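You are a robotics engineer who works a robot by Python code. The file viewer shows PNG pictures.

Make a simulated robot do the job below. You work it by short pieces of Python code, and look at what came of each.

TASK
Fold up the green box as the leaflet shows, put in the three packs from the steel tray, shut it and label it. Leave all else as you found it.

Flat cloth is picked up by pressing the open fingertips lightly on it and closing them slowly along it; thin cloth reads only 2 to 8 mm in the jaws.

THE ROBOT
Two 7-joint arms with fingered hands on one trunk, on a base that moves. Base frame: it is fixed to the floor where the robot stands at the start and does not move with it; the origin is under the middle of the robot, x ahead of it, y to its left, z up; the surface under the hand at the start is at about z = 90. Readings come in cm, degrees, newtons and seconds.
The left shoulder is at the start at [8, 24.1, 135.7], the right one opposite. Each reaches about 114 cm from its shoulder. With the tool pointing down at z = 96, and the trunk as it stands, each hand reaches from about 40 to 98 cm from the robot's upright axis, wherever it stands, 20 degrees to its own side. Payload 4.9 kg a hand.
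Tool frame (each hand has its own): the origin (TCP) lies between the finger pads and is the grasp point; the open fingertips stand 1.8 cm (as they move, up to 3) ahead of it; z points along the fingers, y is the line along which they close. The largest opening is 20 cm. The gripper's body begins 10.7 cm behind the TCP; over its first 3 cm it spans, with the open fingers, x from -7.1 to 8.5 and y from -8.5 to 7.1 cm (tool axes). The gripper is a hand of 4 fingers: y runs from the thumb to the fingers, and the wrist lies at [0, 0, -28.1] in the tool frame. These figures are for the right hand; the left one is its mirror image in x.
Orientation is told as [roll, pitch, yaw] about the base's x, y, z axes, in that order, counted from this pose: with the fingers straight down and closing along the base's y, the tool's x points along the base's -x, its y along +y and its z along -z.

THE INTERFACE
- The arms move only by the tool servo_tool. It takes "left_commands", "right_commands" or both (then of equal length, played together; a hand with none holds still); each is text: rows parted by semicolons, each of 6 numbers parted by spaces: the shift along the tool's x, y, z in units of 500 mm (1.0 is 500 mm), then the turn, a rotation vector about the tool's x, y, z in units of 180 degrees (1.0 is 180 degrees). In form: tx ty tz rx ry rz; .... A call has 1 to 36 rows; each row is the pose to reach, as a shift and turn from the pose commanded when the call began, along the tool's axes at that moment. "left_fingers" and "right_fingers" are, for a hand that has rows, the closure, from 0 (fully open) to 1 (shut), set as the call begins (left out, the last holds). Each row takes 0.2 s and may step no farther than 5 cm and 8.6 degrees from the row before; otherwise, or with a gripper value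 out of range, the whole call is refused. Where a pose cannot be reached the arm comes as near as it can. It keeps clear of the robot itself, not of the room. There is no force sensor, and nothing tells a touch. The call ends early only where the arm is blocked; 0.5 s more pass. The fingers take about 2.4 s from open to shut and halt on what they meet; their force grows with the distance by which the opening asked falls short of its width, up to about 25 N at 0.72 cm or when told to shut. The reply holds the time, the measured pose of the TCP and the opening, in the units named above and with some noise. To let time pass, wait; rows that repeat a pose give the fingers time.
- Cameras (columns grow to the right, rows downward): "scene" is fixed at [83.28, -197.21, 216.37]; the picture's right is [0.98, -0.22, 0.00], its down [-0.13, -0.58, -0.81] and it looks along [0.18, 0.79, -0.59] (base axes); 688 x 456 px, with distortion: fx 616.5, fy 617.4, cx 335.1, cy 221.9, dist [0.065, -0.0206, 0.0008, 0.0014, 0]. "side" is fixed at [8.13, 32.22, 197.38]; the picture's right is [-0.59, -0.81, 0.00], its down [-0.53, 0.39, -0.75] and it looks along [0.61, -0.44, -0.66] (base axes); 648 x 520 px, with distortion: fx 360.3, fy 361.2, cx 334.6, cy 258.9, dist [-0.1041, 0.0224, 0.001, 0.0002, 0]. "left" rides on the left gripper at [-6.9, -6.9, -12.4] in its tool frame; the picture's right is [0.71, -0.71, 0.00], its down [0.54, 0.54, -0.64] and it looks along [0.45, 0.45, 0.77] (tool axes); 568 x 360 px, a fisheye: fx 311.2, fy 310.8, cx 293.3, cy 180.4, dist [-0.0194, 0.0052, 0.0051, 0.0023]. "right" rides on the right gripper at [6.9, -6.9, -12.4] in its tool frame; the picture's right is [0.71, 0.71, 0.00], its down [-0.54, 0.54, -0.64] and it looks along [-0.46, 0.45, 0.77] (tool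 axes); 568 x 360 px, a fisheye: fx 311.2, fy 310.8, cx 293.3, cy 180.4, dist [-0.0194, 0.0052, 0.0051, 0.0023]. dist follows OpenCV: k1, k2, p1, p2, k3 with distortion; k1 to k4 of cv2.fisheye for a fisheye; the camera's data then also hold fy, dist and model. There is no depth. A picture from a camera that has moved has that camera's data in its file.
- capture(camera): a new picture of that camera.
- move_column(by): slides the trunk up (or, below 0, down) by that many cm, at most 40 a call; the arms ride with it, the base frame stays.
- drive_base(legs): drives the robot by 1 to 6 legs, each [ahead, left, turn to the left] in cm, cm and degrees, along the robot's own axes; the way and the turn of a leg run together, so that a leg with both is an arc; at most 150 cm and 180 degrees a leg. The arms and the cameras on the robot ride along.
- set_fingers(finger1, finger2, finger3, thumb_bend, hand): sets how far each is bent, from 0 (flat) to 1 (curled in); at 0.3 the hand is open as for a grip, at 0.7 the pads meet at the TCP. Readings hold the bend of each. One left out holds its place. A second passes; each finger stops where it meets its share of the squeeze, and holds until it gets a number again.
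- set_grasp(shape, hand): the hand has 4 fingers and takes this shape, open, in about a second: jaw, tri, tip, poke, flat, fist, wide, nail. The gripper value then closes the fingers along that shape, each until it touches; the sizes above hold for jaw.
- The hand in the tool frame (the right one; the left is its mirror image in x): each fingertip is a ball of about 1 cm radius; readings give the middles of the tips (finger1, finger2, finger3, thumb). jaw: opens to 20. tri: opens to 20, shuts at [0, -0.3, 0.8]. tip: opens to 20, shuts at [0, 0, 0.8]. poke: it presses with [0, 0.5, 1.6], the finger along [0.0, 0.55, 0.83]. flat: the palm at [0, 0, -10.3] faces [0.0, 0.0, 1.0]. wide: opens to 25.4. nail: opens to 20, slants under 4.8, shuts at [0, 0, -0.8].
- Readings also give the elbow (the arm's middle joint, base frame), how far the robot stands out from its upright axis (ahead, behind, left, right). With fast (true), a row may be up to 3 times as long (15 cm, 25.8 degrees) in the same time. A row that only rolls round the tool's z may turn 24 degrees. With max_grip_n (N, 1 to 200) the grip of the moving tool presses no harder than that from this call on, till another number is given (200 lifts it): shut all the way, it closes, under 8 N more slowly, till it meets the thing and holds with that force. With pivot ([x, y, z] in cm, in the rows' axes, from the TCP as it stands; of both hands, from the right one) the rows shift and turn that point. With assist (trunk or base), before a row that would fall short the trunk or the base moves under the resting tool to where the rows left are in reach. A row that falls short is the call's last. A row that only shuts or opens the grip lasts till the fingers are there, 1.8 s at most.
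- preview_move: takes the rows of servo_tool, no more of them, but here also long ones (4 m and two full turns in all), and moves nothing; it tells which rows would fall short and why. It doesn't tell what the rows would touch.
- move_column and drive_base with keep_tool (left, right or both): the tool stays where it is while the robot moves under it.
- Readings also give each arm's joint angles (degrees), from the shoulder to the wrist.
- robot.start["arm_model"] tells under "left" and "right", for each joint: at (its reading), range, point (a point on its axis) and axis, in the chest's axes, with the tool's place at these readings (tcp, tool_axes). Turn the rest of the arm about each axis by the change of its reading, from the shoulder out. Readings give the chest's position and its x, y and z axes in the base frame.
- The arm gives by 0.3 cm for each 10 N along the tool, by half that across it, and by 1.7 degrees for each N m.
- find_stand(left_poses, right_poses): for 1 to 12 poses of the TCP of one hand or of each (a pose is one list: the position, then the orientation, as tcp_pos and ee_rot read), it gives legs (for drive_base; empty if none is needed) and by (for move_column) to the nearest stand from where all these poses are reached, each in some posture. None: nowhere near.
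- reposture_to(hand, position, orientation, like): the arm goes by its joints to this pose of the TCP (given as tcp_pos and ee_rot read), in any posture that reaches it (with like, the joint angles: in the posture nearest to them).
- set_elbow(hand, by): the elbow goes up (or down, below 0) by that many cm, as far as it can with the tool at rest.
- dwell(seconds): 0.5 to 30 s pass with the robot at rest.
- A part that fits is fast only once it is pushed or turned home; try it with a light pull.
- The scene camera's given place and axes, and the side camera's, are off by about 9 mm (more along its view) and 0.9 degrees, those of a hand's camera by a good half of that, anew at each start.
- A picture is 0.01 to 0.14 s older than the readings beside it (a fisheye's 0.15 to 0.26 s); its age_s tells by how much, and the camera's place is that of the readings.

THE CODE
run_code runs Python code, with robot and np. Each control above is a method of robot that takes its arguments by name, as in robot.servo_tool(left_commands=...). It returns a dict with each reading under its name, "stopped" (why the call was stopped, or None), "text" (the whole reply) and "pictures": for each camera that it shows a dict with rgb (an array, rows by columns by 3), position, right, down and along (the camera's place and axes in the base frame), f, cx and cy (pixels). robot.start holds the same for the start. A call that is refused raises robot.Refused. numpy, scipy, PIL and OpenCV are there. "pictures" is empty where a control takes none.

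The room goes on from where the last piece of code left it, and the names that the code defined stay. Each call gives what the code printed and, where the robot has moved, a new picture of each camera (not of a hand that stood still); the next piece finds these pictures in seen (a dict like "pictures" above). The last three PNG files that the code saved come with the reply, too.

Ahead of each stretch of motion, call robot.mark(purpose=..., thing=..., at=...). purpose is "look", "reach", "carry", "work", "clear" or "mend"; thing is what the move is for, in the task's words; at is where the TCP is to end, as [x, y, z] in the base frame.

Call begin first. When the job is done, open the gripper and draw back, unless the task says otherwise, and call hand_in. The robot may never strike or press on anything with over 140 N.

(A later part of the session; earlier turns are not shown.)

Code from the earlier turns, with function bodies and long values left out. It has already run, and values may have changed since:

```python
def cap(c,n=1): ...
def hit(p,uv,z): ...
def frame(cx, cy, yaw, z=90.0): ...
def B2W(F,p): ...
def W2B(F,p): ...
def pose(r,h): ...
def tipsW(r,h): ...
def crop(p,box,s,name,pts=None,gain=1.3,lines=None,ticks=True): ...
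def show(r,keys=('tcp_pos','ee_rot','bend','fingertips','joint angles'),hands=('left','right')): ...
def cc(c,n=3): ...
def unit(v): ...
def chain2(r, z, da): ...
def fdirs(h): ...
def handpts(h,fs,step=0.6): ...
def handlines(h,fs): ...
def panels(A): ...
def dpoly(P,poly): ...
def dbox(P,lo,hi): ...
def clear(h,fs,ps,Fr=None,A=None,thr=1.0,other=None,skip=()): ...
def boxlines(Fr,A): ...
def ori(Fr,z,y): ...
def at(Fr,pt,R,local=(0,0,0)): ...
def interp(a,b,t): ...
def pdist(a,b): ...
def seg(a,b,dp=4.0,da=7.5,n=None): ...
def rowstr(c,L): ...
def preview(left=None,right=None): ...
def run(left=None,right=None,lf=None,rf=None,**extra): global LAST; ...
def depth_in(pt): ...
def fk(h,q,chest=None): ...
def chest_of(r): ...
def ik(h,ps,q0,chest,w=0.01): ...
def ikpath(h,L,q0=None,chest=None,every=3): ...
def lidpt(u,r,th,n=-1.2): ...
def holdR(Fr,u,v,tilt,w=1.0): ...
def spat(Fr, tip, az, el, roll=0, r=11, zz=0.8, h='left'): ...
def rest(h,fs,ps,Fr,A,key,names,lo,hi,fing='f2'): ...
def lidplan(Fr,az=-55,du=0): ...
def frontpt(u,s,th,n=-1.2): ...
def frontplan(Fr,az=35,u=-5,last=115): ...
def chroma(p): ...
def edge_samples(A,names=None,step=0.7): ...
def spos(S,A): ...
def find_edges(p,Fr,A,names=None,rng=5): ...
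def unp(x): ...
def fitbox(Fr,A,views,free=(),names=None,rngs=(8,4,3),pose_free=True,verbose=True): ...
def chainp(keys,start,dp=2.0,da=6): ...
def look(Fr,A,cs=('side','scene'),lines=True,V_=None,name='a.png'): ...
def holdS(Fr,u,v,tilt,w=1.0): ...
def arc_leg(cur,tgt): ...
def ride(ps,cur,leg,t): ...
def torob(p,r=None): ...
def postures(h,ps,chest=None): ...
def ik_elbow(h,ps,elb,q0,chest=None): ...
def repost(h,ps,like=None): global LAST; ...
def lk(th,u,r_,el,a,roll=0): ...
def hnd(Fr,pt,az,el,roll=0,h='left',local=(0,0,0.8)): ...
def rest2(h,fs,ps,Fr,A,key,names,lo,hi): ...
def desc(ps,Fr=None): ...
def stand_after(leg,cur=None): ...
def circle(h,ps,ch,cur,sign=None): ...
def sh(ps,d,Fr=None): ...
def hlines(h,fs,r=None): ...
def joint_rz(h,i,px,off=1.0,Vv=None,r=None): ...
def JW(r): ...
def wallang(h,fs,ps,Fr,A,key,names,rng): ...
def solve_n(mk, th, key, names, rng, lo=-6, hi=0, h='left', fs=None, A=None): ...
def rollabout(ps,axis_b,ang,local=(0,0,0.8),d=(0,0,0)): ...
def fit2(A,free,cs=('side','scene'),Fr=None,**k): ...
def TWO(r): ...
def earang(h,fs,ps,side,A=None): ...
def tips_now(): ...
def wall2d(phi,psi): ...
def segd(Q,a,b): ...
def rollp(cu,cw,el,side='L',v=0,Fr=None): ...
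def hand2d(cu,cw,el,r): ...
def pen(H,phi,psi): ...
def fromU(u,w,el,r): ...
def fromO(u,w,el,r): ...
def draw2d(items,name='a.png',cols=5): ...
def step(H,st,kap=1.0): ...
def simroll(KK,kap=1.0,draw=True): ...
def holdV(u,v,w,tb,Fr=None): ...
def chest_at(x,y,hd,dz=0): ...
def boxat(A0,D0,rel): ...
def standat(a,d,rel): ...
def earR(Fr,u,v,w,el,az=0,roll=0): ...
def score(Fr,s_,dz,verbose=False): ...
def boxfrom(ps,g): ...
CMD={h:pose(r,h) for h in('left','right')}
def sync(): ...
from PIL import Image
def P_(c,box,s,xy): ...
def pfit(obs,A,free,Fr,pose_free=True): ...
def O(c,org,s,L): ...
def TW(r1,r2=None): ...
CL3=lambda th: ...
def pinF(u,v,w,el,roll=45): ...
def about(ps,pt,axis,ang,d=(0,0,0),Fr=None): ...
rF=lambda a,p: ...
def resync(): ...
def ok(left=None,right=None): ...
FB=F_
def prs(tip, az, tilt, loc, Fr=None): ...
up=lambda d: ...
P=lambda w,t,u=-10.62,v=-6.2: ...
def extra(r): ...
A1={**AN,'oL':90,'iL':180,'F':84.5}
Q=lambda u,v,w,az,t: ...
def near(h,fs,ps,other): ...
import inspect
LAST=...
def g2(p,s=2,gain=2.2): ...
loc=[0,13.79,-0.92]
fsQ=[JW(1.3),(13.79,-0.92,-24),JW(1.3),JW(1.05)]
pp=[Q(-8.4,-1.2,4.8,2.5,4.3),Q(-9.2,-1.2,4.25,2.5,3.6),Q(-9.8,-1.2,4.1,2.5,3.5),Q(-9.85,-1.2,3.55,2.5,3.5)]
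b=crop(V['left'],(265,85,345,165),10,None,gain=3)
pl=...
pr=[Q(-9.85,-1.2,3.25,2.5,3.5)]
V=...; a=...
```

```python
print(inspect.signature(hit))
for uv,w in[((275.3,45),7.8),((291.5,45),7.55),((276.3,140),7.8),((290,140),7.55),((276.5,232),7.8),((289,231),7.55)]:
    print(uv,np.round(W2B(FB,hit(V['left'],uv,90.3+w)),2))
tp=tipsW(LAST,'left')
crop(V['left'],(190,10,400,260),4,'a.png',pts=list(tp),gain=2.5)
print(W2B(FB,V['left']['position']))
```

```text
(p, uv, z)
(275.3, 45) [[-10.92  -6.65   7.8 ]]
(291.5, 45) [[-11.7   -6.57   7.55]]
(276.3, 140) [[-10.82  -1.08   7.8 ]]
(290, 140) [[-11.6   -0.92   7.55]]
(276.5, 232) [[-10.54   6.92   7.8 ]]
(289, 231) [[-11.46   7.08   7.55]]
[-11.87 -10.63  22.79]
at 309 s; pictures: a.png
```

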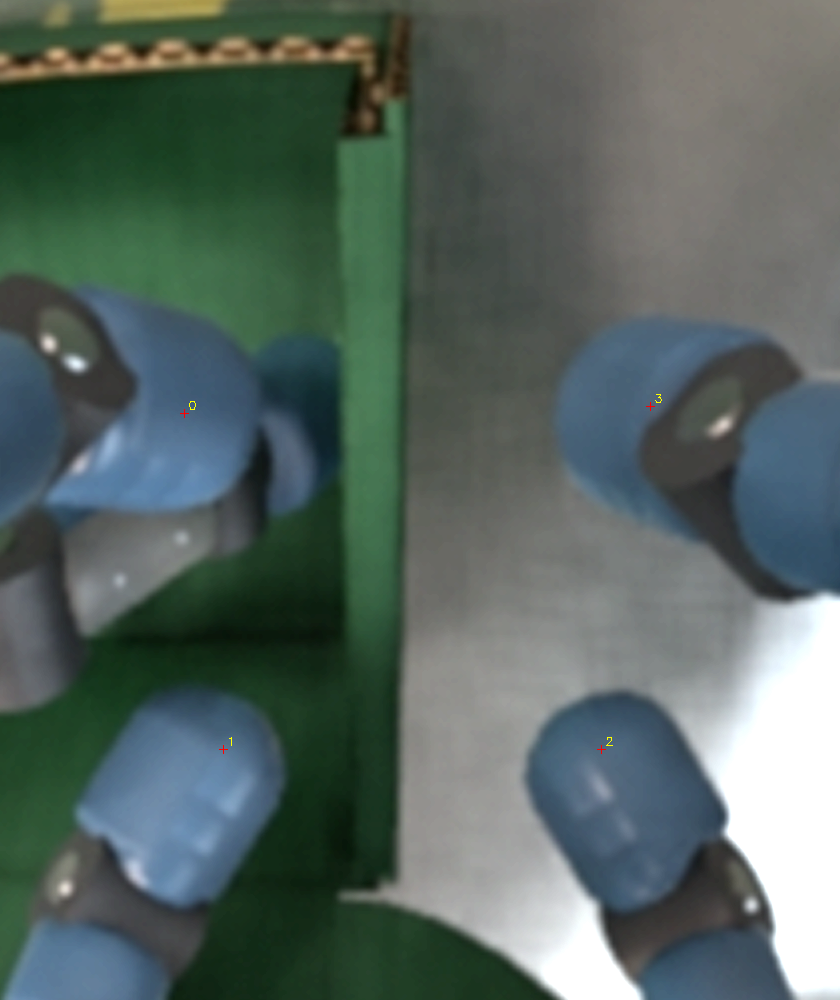

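```python
pl=[rollp(-11.6,w,90,'L',-0.9) for w in(9.65,9.6,9.55,9.45,9.2,8.8,8.4,8.0,7.6,7.3)]
robot.mark(purpose='work',thing='green box, top of left wall',at=list(map(float,pl[-1][0])))
if ok(left=pl):
    r=run(left=pl,lf=1.0); print(extra(r)); print(r['text'][:300]); print(W2B(FB,tipsW(r,'right')),W2B(FB,tipsW(r,'left')),r['left_fingertips'],r['right_fingertips'],r['right_bend'])
    V={c:cap(c,12) for c in('left','right')}
    Image.fromarray(np.vstack([g2(V[c]) for c in('left','right')])).save('b.png')
    a=crop(V['right'],(335,240,455,360),7,None,gain=5); b=crop(V['left'],(230,10,350,130),7,None,gain=3)
    Image.fromarray(np.hstack([a,b])).save('a.png')
```

```text
left err [-0.22  0.03  1.11] 0.9 pos [80.02 -6.34 99.51] j [45.9, 94.4, -98.1, 67.6, 97.6, -84.9, -50.6]
[]
clock: 311.7
left_tcp_pos: [80.02, -6.34, 99.51]
left_ee_rot: [-0.1, -0.9, 180.0]
left_gripper_width: 0.0
left_shape: jaw
left_bend: [0.69, 0.68, 0.69, 0.7]
left_fingertips: [[-0.94, -0.06, 1.0], [0.02, 1.44, 0.74], [1.13, 0.02, 0.97], [-0.01, -1.11, 1.04]]
left_joint angles: [45.9, 94.4, -98.1, 67.
[[ 3.59 -1.59  1.24]
 [-9.92 -0.37  3.77]
 [ 3.57  0.7   1.27]
 [ 4.62 -0.46  1.14]] [[-10.83  -1.79   8.22]
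 [-10.45  -0.05   8.47]
 [-12.24  -0.27   8.22]
 [-12.23  -1.88   8.17]] [[-0.94, -0.06, 1.0], [0.02, 1.44, 0.74], [1.13, 0.02, 0.97], [-0.01, -1.11, 1.04]] [[1.13, 0.12, 0.81], [-0.72, 13.7, -0.87], [-1.16, 0.04, 0.78], [0.05, -0.96, 0.84]] [0.69, 0.12, 0.69, 0.7]
at 312 s; pictures: scene, left, side, b.png, a.png
```

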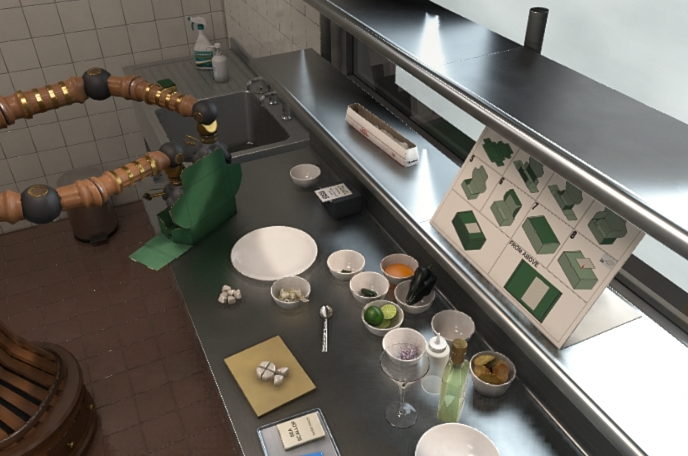

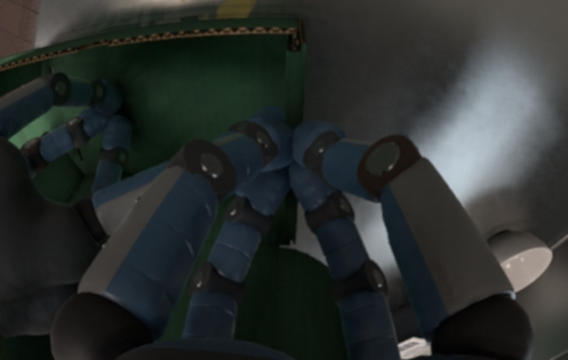

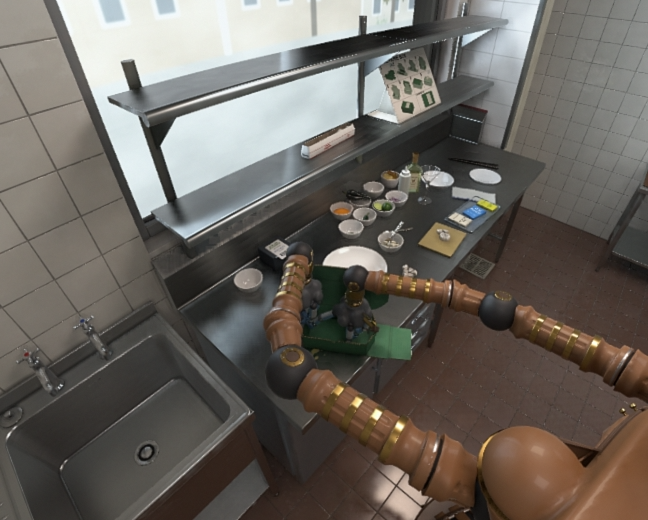

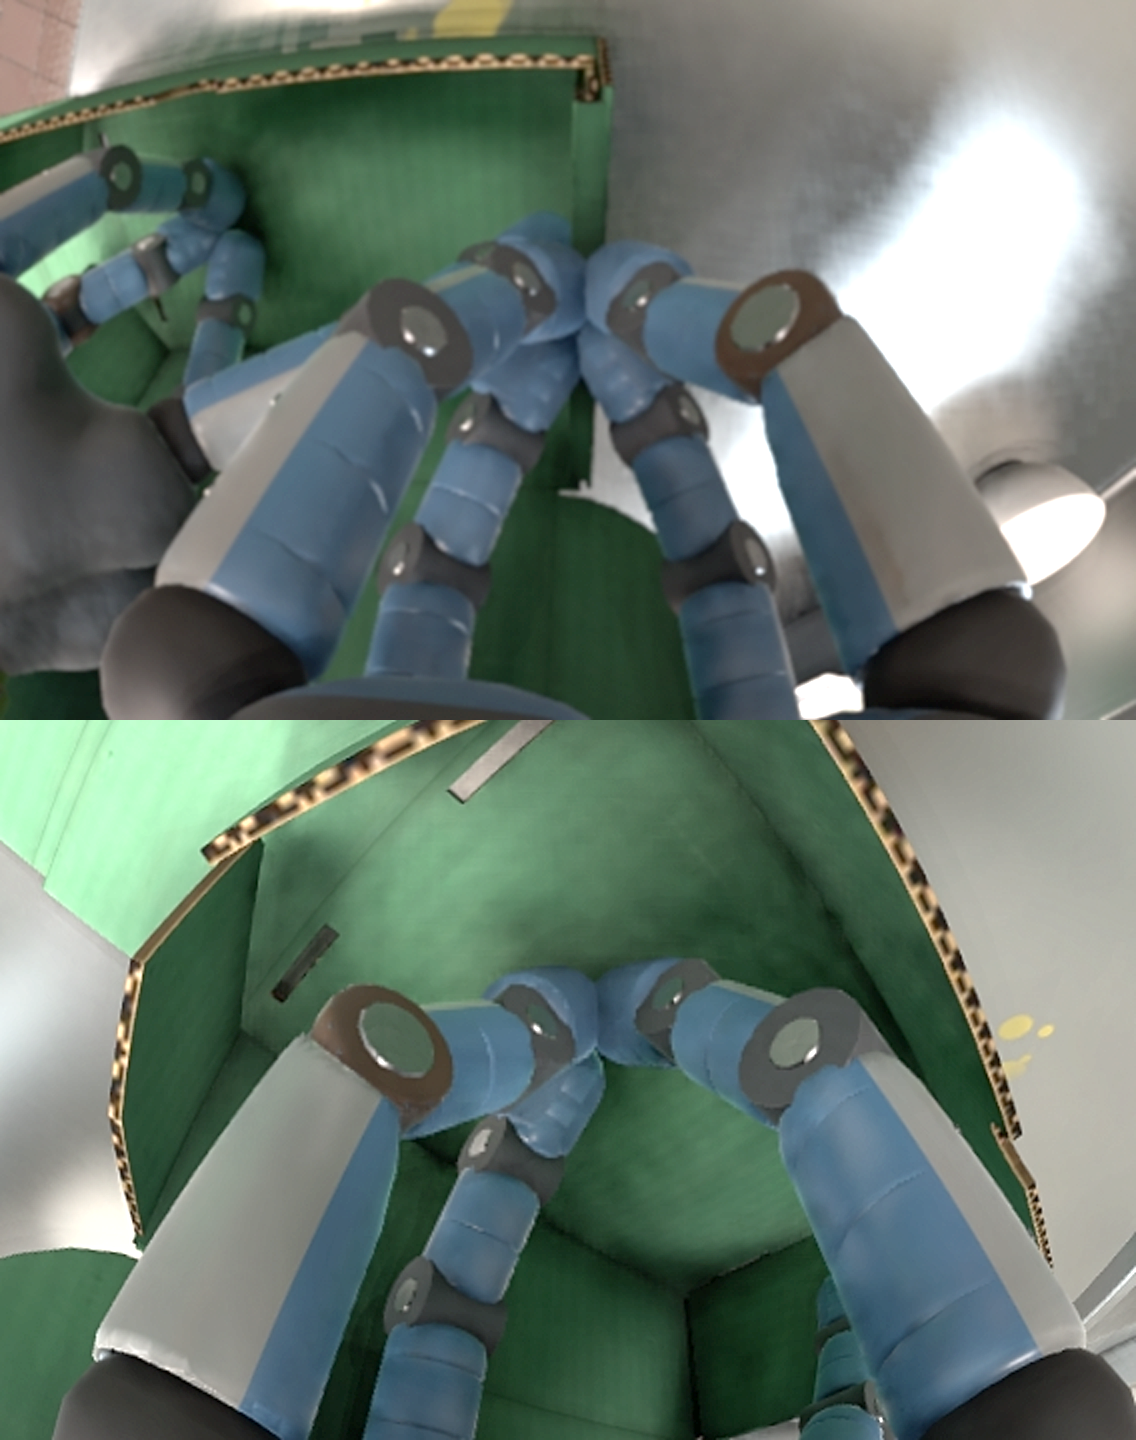

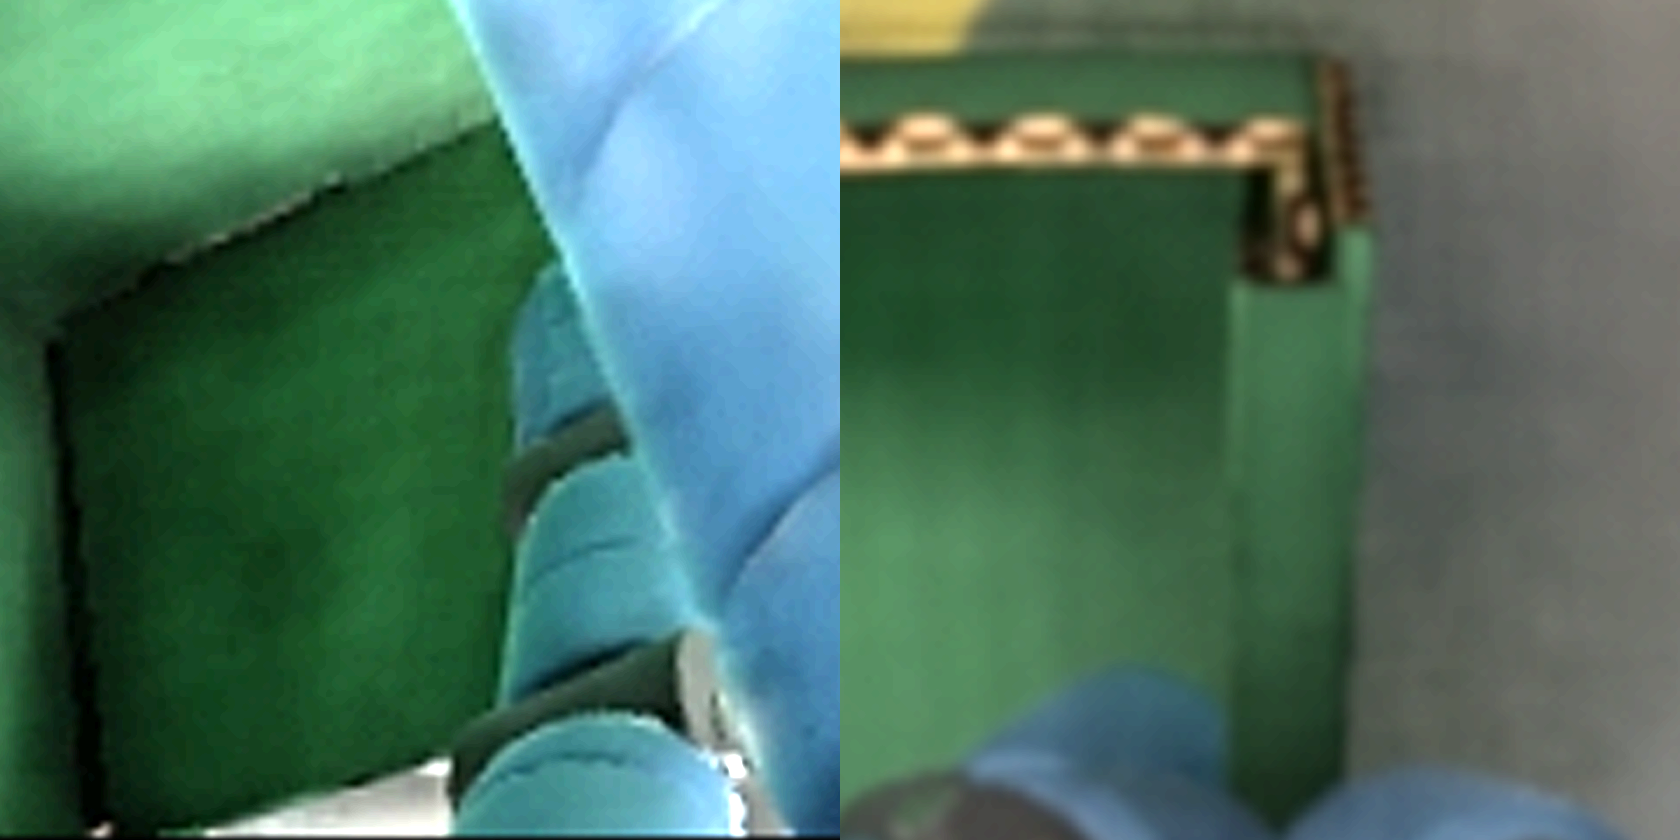

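```python
V.update({c:cap(c,6) for c in('side','scene')})
for uv in[(165.5,104),(139,140),(228,38.5),(344,289),(122,156)]:
    print(uv,np.round(W2B(FB,hit(V['right'],uv,90.38)),2))
for uv in[(286,50),(305.5,46),(287,243),(295.5,243)]:
    print(uv,np.round(W2B(FB,hit(V['left'],uv,90.3+7.57)),2))
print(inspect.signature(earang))
A2={**A1,'F':86,'B':86,'eFR':70,'eBR':72}
crop(V['right'],(0,0,568,360),2.5,'a.png',gain=2.5,lines=boxlines(FB,A2))
look(FB,A2,name='b.png')
```

```text
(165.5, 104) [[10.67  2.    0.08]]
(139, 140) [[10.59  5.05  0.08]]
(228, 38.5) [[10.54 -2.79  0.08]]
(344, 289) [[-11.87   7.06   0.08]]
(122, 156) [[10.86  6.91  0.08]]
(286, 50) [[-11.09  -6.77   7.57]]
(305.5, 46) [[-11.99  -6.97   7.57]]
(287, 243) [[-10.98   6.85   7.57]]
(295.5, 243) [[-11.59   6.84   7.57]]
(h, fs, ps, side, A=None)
at 312 s; pictures: a.png, b.png
```

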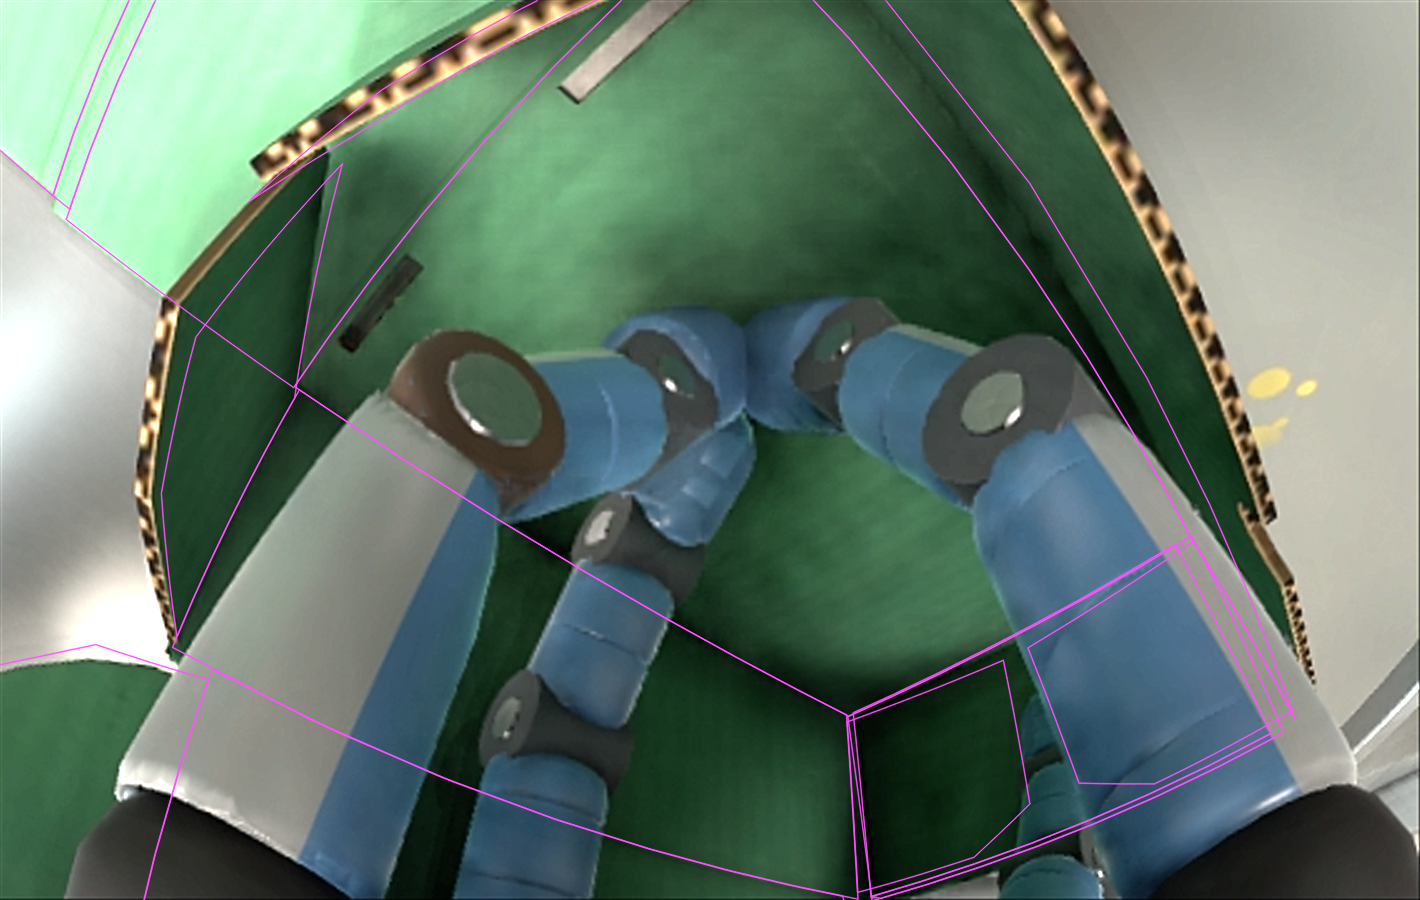

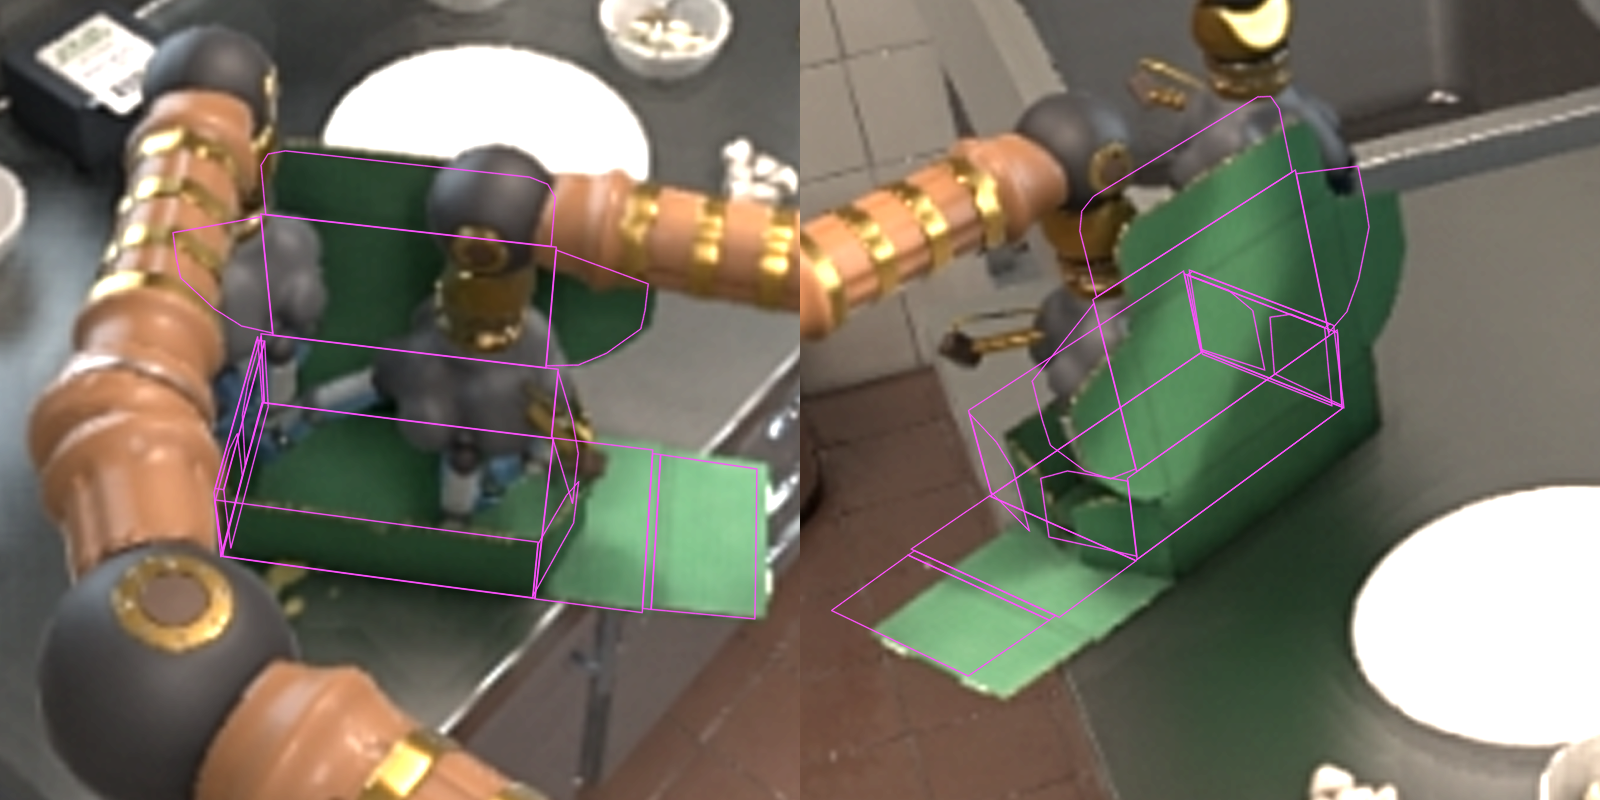

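```python
V={c:cc(c,6) for c in('side','scene','left','right')}
for uv in[(165.5,104),(139,140),(228,38.5),(344,289),(122,156)]:
    print(uv,np.round(W2B(FB,hit(V['right'],uv,90.38)),2))
for uv in[(286,50),(305.5,46),(287,243),(295.5,243)]:
    print(uv,np.round(W2B(FB,hit(V['left'],uv,90.3+7.57)),2))
crop(V['right'],(0,0,568,360),2.5,'a.png',gain=2.5,lines=boxlines(FB,A2))
look(FB,A2,name='b.png')
```

```text
(165.5, 104) [[10.54  1.84  0.08]]
(139, 140) [[10.49  4.73  0.08]]
(228, 38.5) [[10.38 -2.68  0.08]]
(344, 289) [[-10.99   6.96   0.08]]
(122, 156) [[10.76  6.5   0.08]]
(286, 50) [[-11.13  -7.04   7.57]]
(305.5, 46) [[-12.01  -7.26   7.57]]
(287, 243) [[-11.26   6.58   7.57]]
(295.5, 243) [[-11.86   6.56   7.57]]
at 312 s; pictures: a.png, b.png
```

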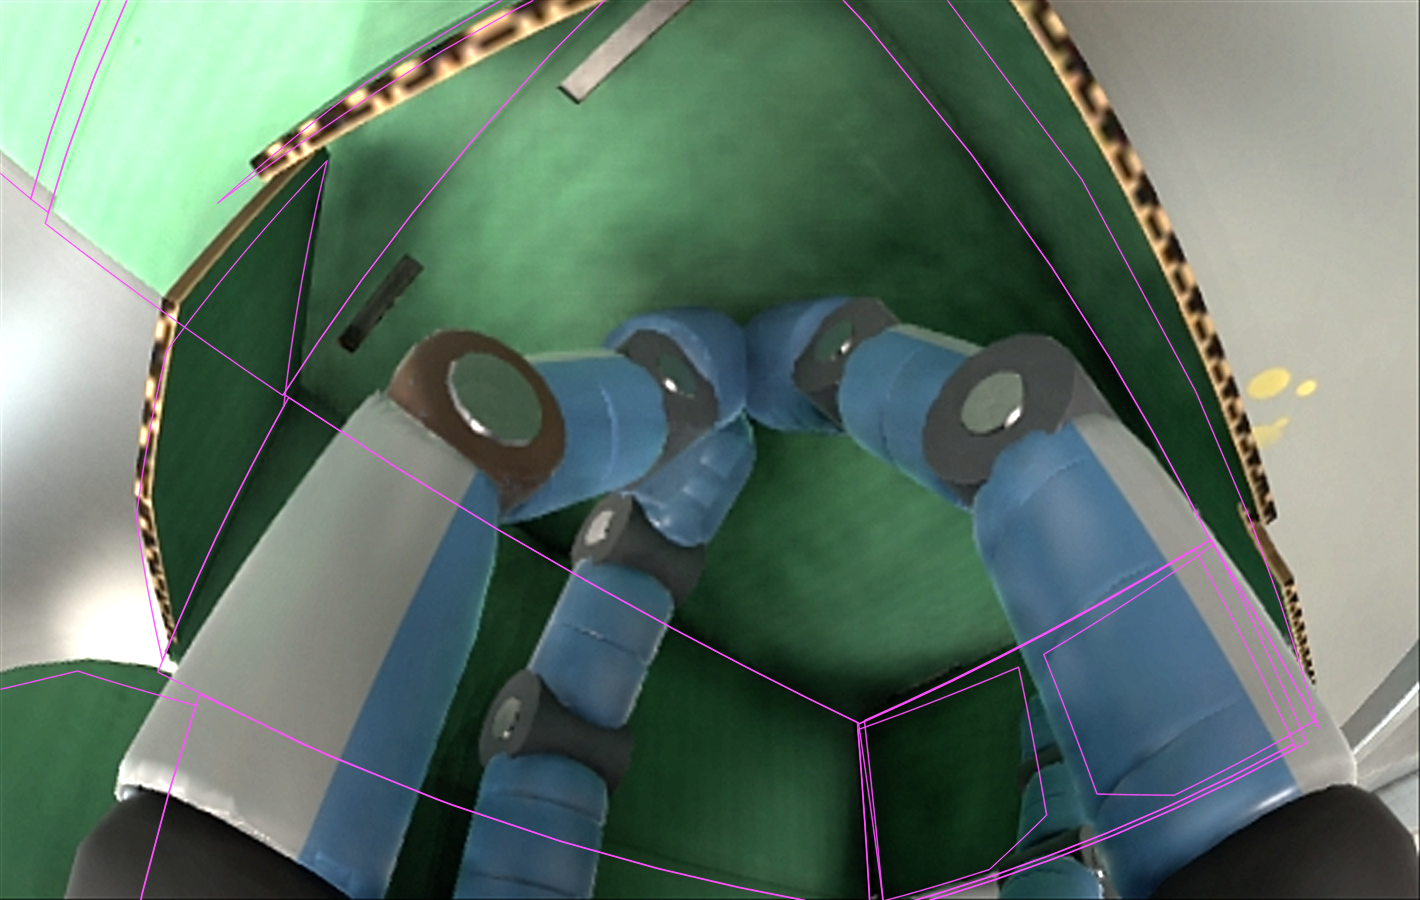

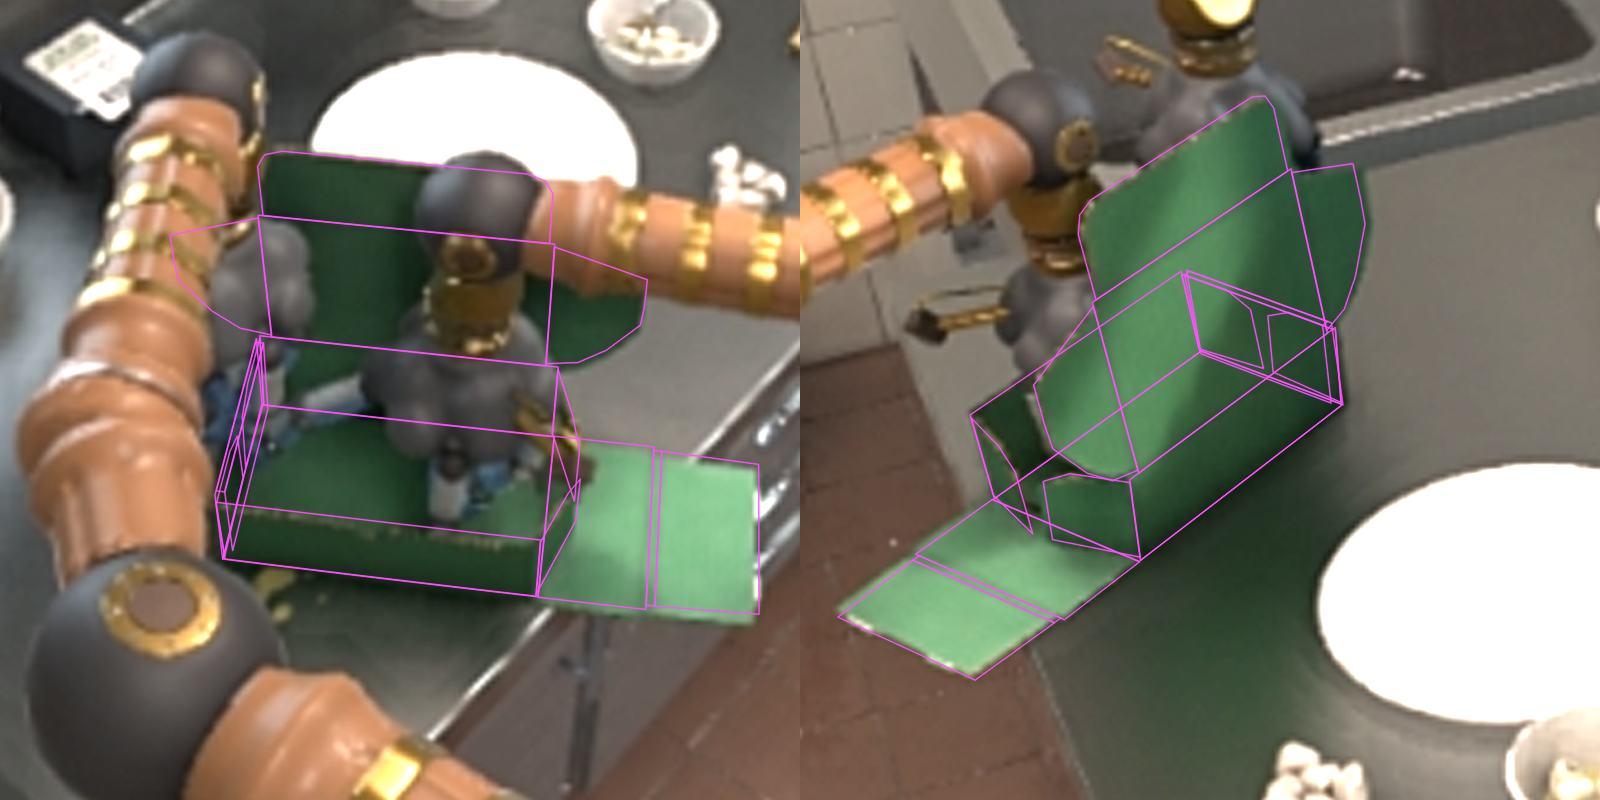

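```python
FBo=FB; o=B2W(FB,[-0.33,-0.3,0]); FB=frame(o[0],o[1],-45.6,90.3); print(FB['o'])
A2={**A1,'F':84.5,'B':85,'eFR':70,'eBR':70}
fs6=[JW(6)]*4
for cu in(19,18,17,15,13,11,10.5,10,9.5):
    ps=rollp(-cu,5.0,90,'R',-0.1)
    print(cu,earang('right',fs6,ps,'R',A2),clear('right',fs6,ps,FB,A2,0.6,skip=('eFR','eBR')))
print(W2B(FB,CMD['right'][0]+CMD['right'][1]@np.array(loc)),W2B(FB,CMD['left'][0]+CMD['left'][1]@np.array([0,0,.8])))
```

```text
[ 72.69 -14.75  90.3 ]
19 [(58, 'eFR', 'f0d', array([14.3, -4.8,  7. ])), (59, 'eBR', 'f1d', array([14.3,  4.6,  7. ]))] {'dR': (0.18, 'f1p')}
18 [(72, 'eFR', 'f0m', array([13.1, -5. ,  7.5])), (72, 'eBR', 'f1m', array([13.1,  4.8,  7.5]))] {'dR': (0.18, 'f1p')}
17 [(90, 'eFR', 'f0m', array([12.1, -5. ,  7.5])), (90, 'eBR', 'f1m', array([12.1,  4.8,  7.5]))] {'lid': (0.37, 'f1p'), 'dR': (0.15, 'body')}
15 [(129, 'eFR', 'f0m', array([10.1, -5. ,  7.5])), (128, 'eBR', 'f1m', array([10.1,  4.8,  7.5]))] {'lid': (0.18, 'f1p'), 'dR': (0.05, 'body')}
13 [(151, 'eFR', 'f0m', array([ 8.1, -5. ,  7.5])), (150, 'eBR', 'f1m', array([8.1, 4.8, 7.5]))] {'lid': (0.18, 'f1p'), 'dR': (-0.03, 'body')}
11 [(160, 'eFR', 'f0d', array([ 6.3, -4.8,  7. ])), (158, 'eBR', 'f1d', array([6.4, 4.5, 6.5]))] {'lid': (0.04, 'body'), 'dR': (-0.05, 'body'), 'tk': (0.04, 'body')}
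10.5 [(161, 'eFR', 'f0d', array([ 5.9, -4.7,  6.5])), (160, 'eBR', 'f1d', array([5.9, 4.5, 6.5]))] {'lid': (-0.09, 'body'), 'dR': (-0.1, 'body'), 'tk': (0.04, 'body')}
10 [(162, 'eFR', 'f0d', array([ 5.4, -4.7,  6.5])), (161, 'eBR', 'f1d', array([5.4, 4.5, 6.5]))] {'lid': (-0.15, 'body'), 'dR': (-0.13, 'body'), 'tk': (-0.12, 'body')}
9.5 [(163, 'eFR', 'f0d', array([ 5. , -4.6,  6. ])), (162, 'eBR', 'f1d', array([5. , 4.4, 6. ]))] {'lid': (-0.15, 'body'), 'dR': (-0.01, 'body'), 'tk': (-0.14, 'body')}
[-9.51 -0.99  3.25] [-11.26  -0.71   7.3 ]
at 312 s; pictures: none, as the robot has not moved
```

```python
p1=[Q(-8.9,-0.95,4.2,2.5,3.5),Q(-7.8,-0.95,6.4,2.5,3),Q(-6.2,-0.95,9.0,2,2),Q(-4.0,-0.95,11.3,1.5,1),Q(-1.5,-0.95,12.0,1,0)]
lp=[sh(CMD['left'],[0,0,0.55])] if False else [(CMD['left'][0]+np.array([0,0,0.55]),CMD['left'][1])]
p2=chainp([rollp(-19.3,9.3,90,'R',-0.2)],p1[-1],3,7.6)+[rollp(-19.5,7.0,90,'R',-0.15),rollp(-19.2,5.2,90,'R',-0.1)]
robot.mark(purpose='reach',thing='green box, right ears',at=list(map(float,p2[-1][0])))
if ok(left=lp,right=p1+p2):
    r=run(left=lp,right=p1,rf=0.95); print(r['right_fingertips'])
    r=run(right=p2,rf=0.5); print(extra(r),r['right_fingertips']); print(W2B(FB,tipsW(r,'right')))
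    V={c:cc(c,4) for c in('side','scene','left','right')}
    Image.fromarray(np.vstack([g2(V[c]) for c in('left','right')])).save('b.png')
    look(FB,A2,name='a.png')
```

```text
left err [-0.03  0.02  0.5 ] 0.6 pos [80.21 -6.35 99.45] j [46.4, 94.6, -97.9, 68.5, 97.3, -84.6, -49.9]
right err [-0.02  0.32  0.11] 0.4 pos [ 63.4  -22.53 101.49] j [-6.2, 84.0, -77.6, 64.3, 78.6, -98.0, 5.0]
[[1.57, 0.06, 0.84], [0.03, 6.12, 0.9], [-1.41, 0.05, 0.81], [0.06, -1.51, 0.83]]
right err [ 0.05  0.05 -0.07] 0.2 pos [ 58.96 -28.07  96.23] j [3.6, 76.3, -77.4, 79.0, 73.6, -99.3, 54.5]
[] [[5.98, -0.02, 0.79], [-0.06, 5.98, 0.75], [-6.0, 0.04, 0.75], [-0.01, -5.99, 0.8]]
[[14.92 -4.34  5.13]
 [14.93  4.17  5.19]
 [23.33  4.19  5.19]
 [23.38 -4.31  5.12]]
at 316 s; pictures: scene, right, left, side, b.png, a.png
```

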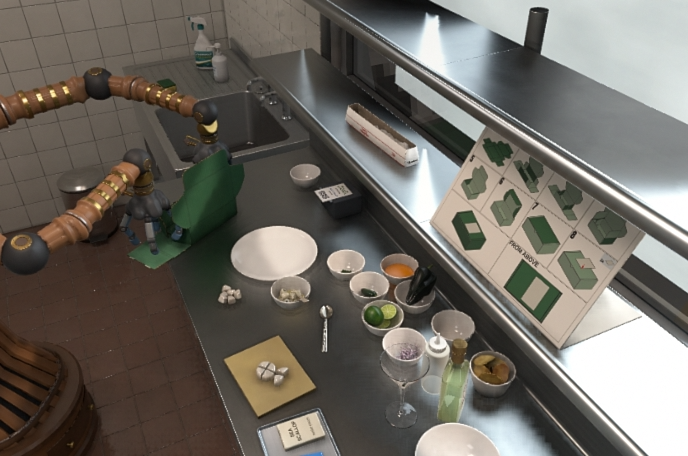

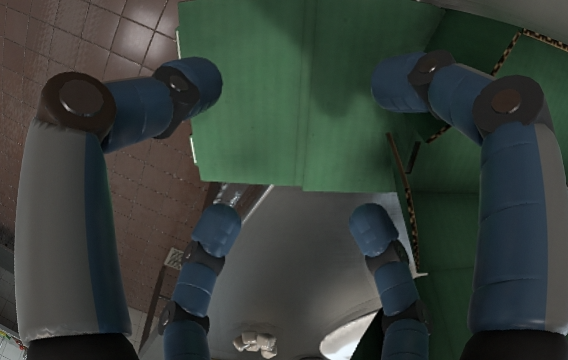

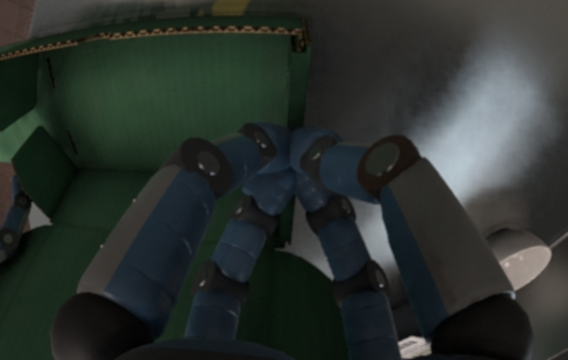

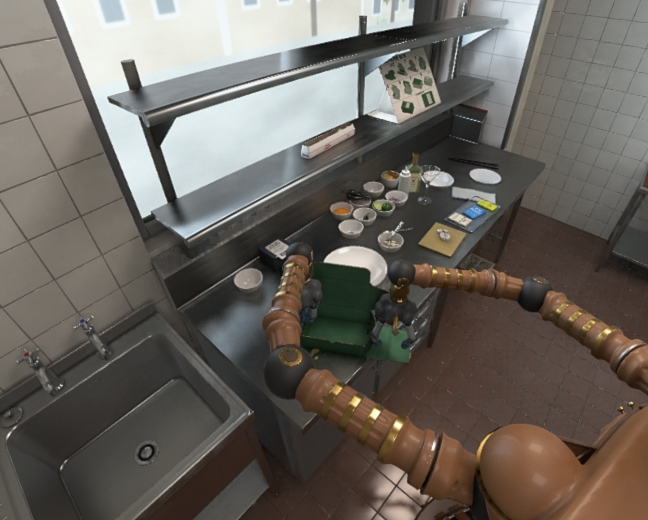

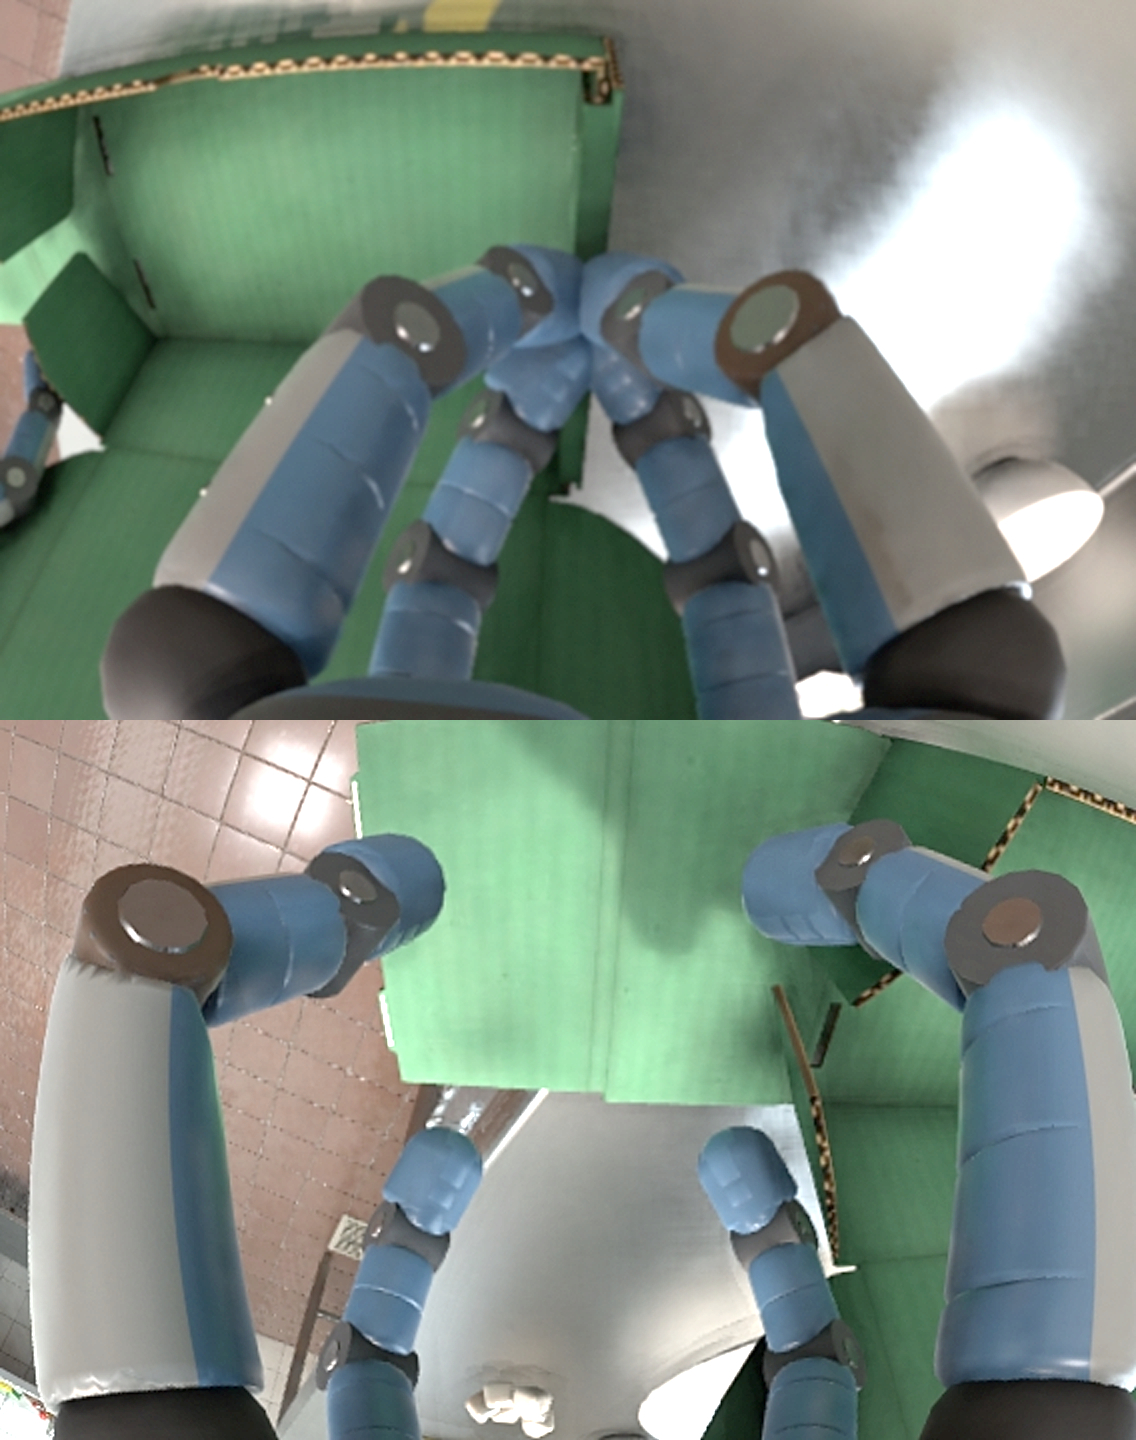

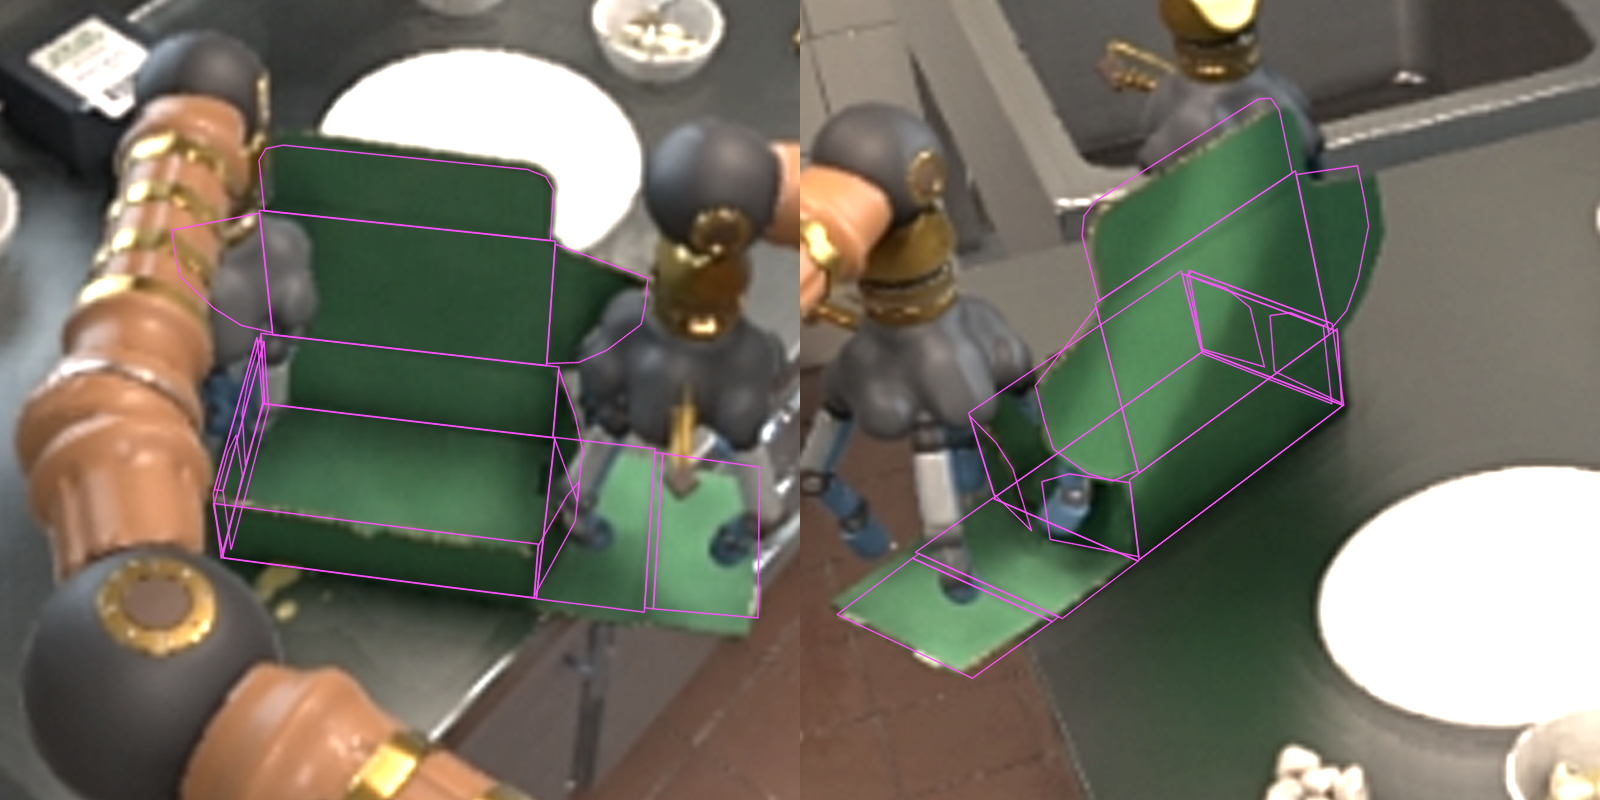

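```python
obs=O('right',(0,-360),2,[((356,724),('iR',3)),((400,1081),('iR',2)),((606,1102),('oR',2)),((891,740),('oR',0)),((1042,778),('F',2)),((852,1003),('eFR',2)),((777,987),('eBR',2)),((815,1098),('eBR',3)),((838,1266),('eBR',4)),((836,1004),(0,[10.62,2.3,0.1])),((819,1066),(0,[10.62,5.15,0.1]))])
obs+=O('left',(0,0),2,[((603,64),('F',3)),((598,105),(0,[-10.85,-6.8,7.57])),((558,494),(0,[-10.45,6.8,7.57])),((158,337),(0,[10.85,7.0,0.1])),((103,447),('B',2)),((96,118),(0,[10.62,-5.15,0.1])),((153,308),(0,[10.62,5.15,0.1]))])
FB2,A3=pfit(obs,A2,['F','B','eFR','eBR','oR'],FB)
look(FB2,A3,name='a.png')
```

```text
[ 72.86 -14.48 -48.18] {'F': np.float64(83.4), 'B': np.float64(96.6), 'eFR': np.float64(66.0), 'eBR': np.float64(58.4), 'oR': np.float64(-0.5)}
[[-0.06, 0.11], [0.13, 0.01], [0.02, -0.06], [-0.02, -0.08], [0.31, 0.01], [-0.01, 0.02], [0.13, 1.77], [0.07, 1.07], [0.54, -0.96], [0.16, 0.08], [0.04, 0.1], [0.05, 0.01], [-0.08, 0.22], [-0.21, -0.11], [-0.09, 0.01], [-1.12, -1.11], [-0.33, 0.02], [-0.25, 0.05]]
at 316 s; pictures: a.png
```

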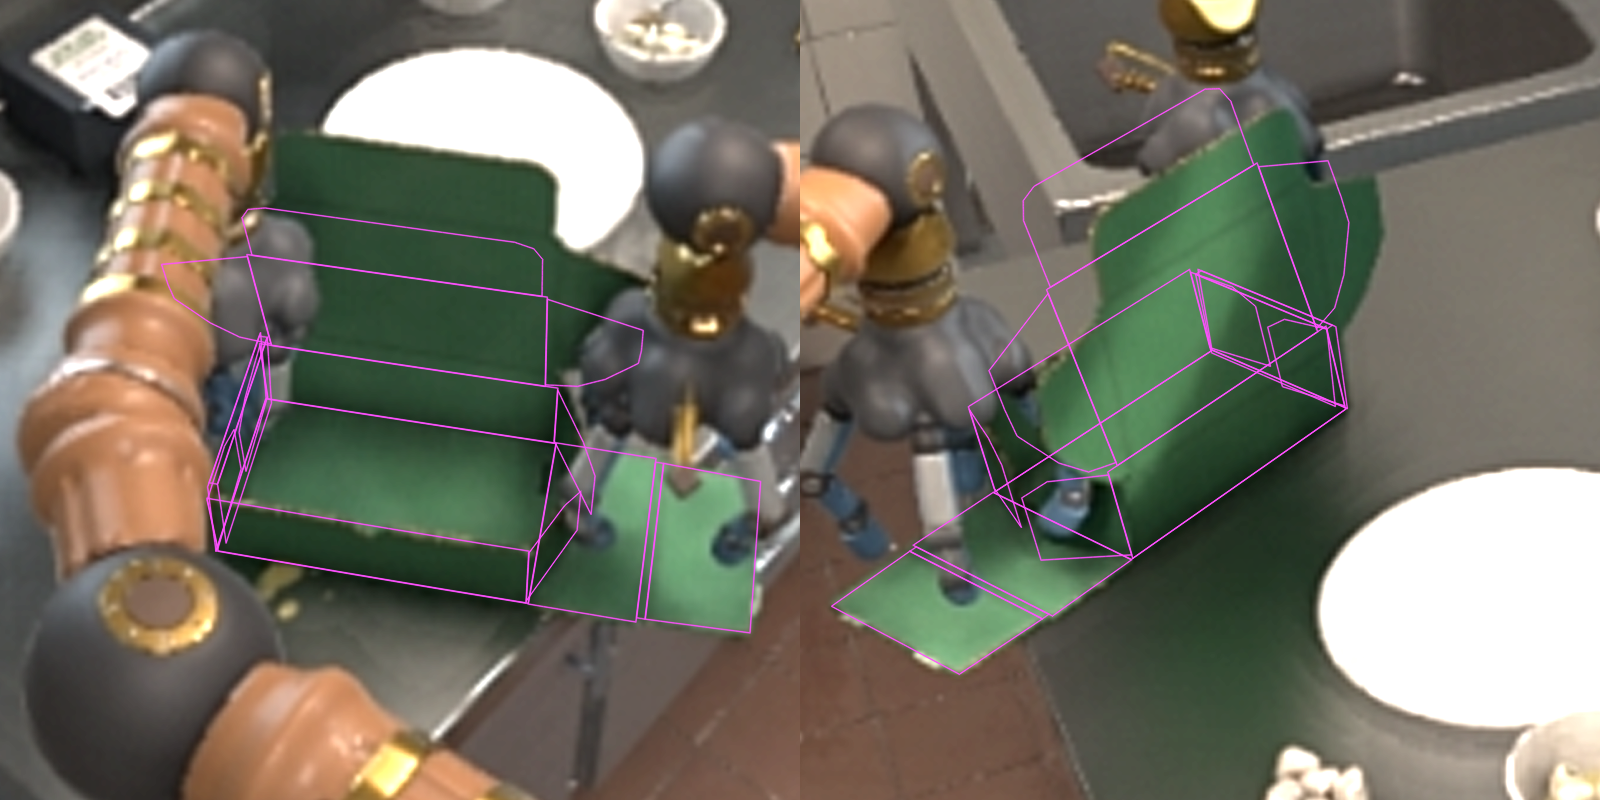

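```python
A3={**A2,'F':83.5,'B':85,'eFR':66,'eBR':66,'lid':3}
a=crop(V['right'],(340,0,568,300),3.5,None,gain=2.5,lines=boxlines(FB2,A3))
b=crop(V['left'],(0,0,228,300),3.5,None,gain=2.5,lines=boxlines(FB2,A3))
Image.fromarray(np.hstack([a,b])).save('a.png')
```

```text
at 316 s; pictures: a.png
```

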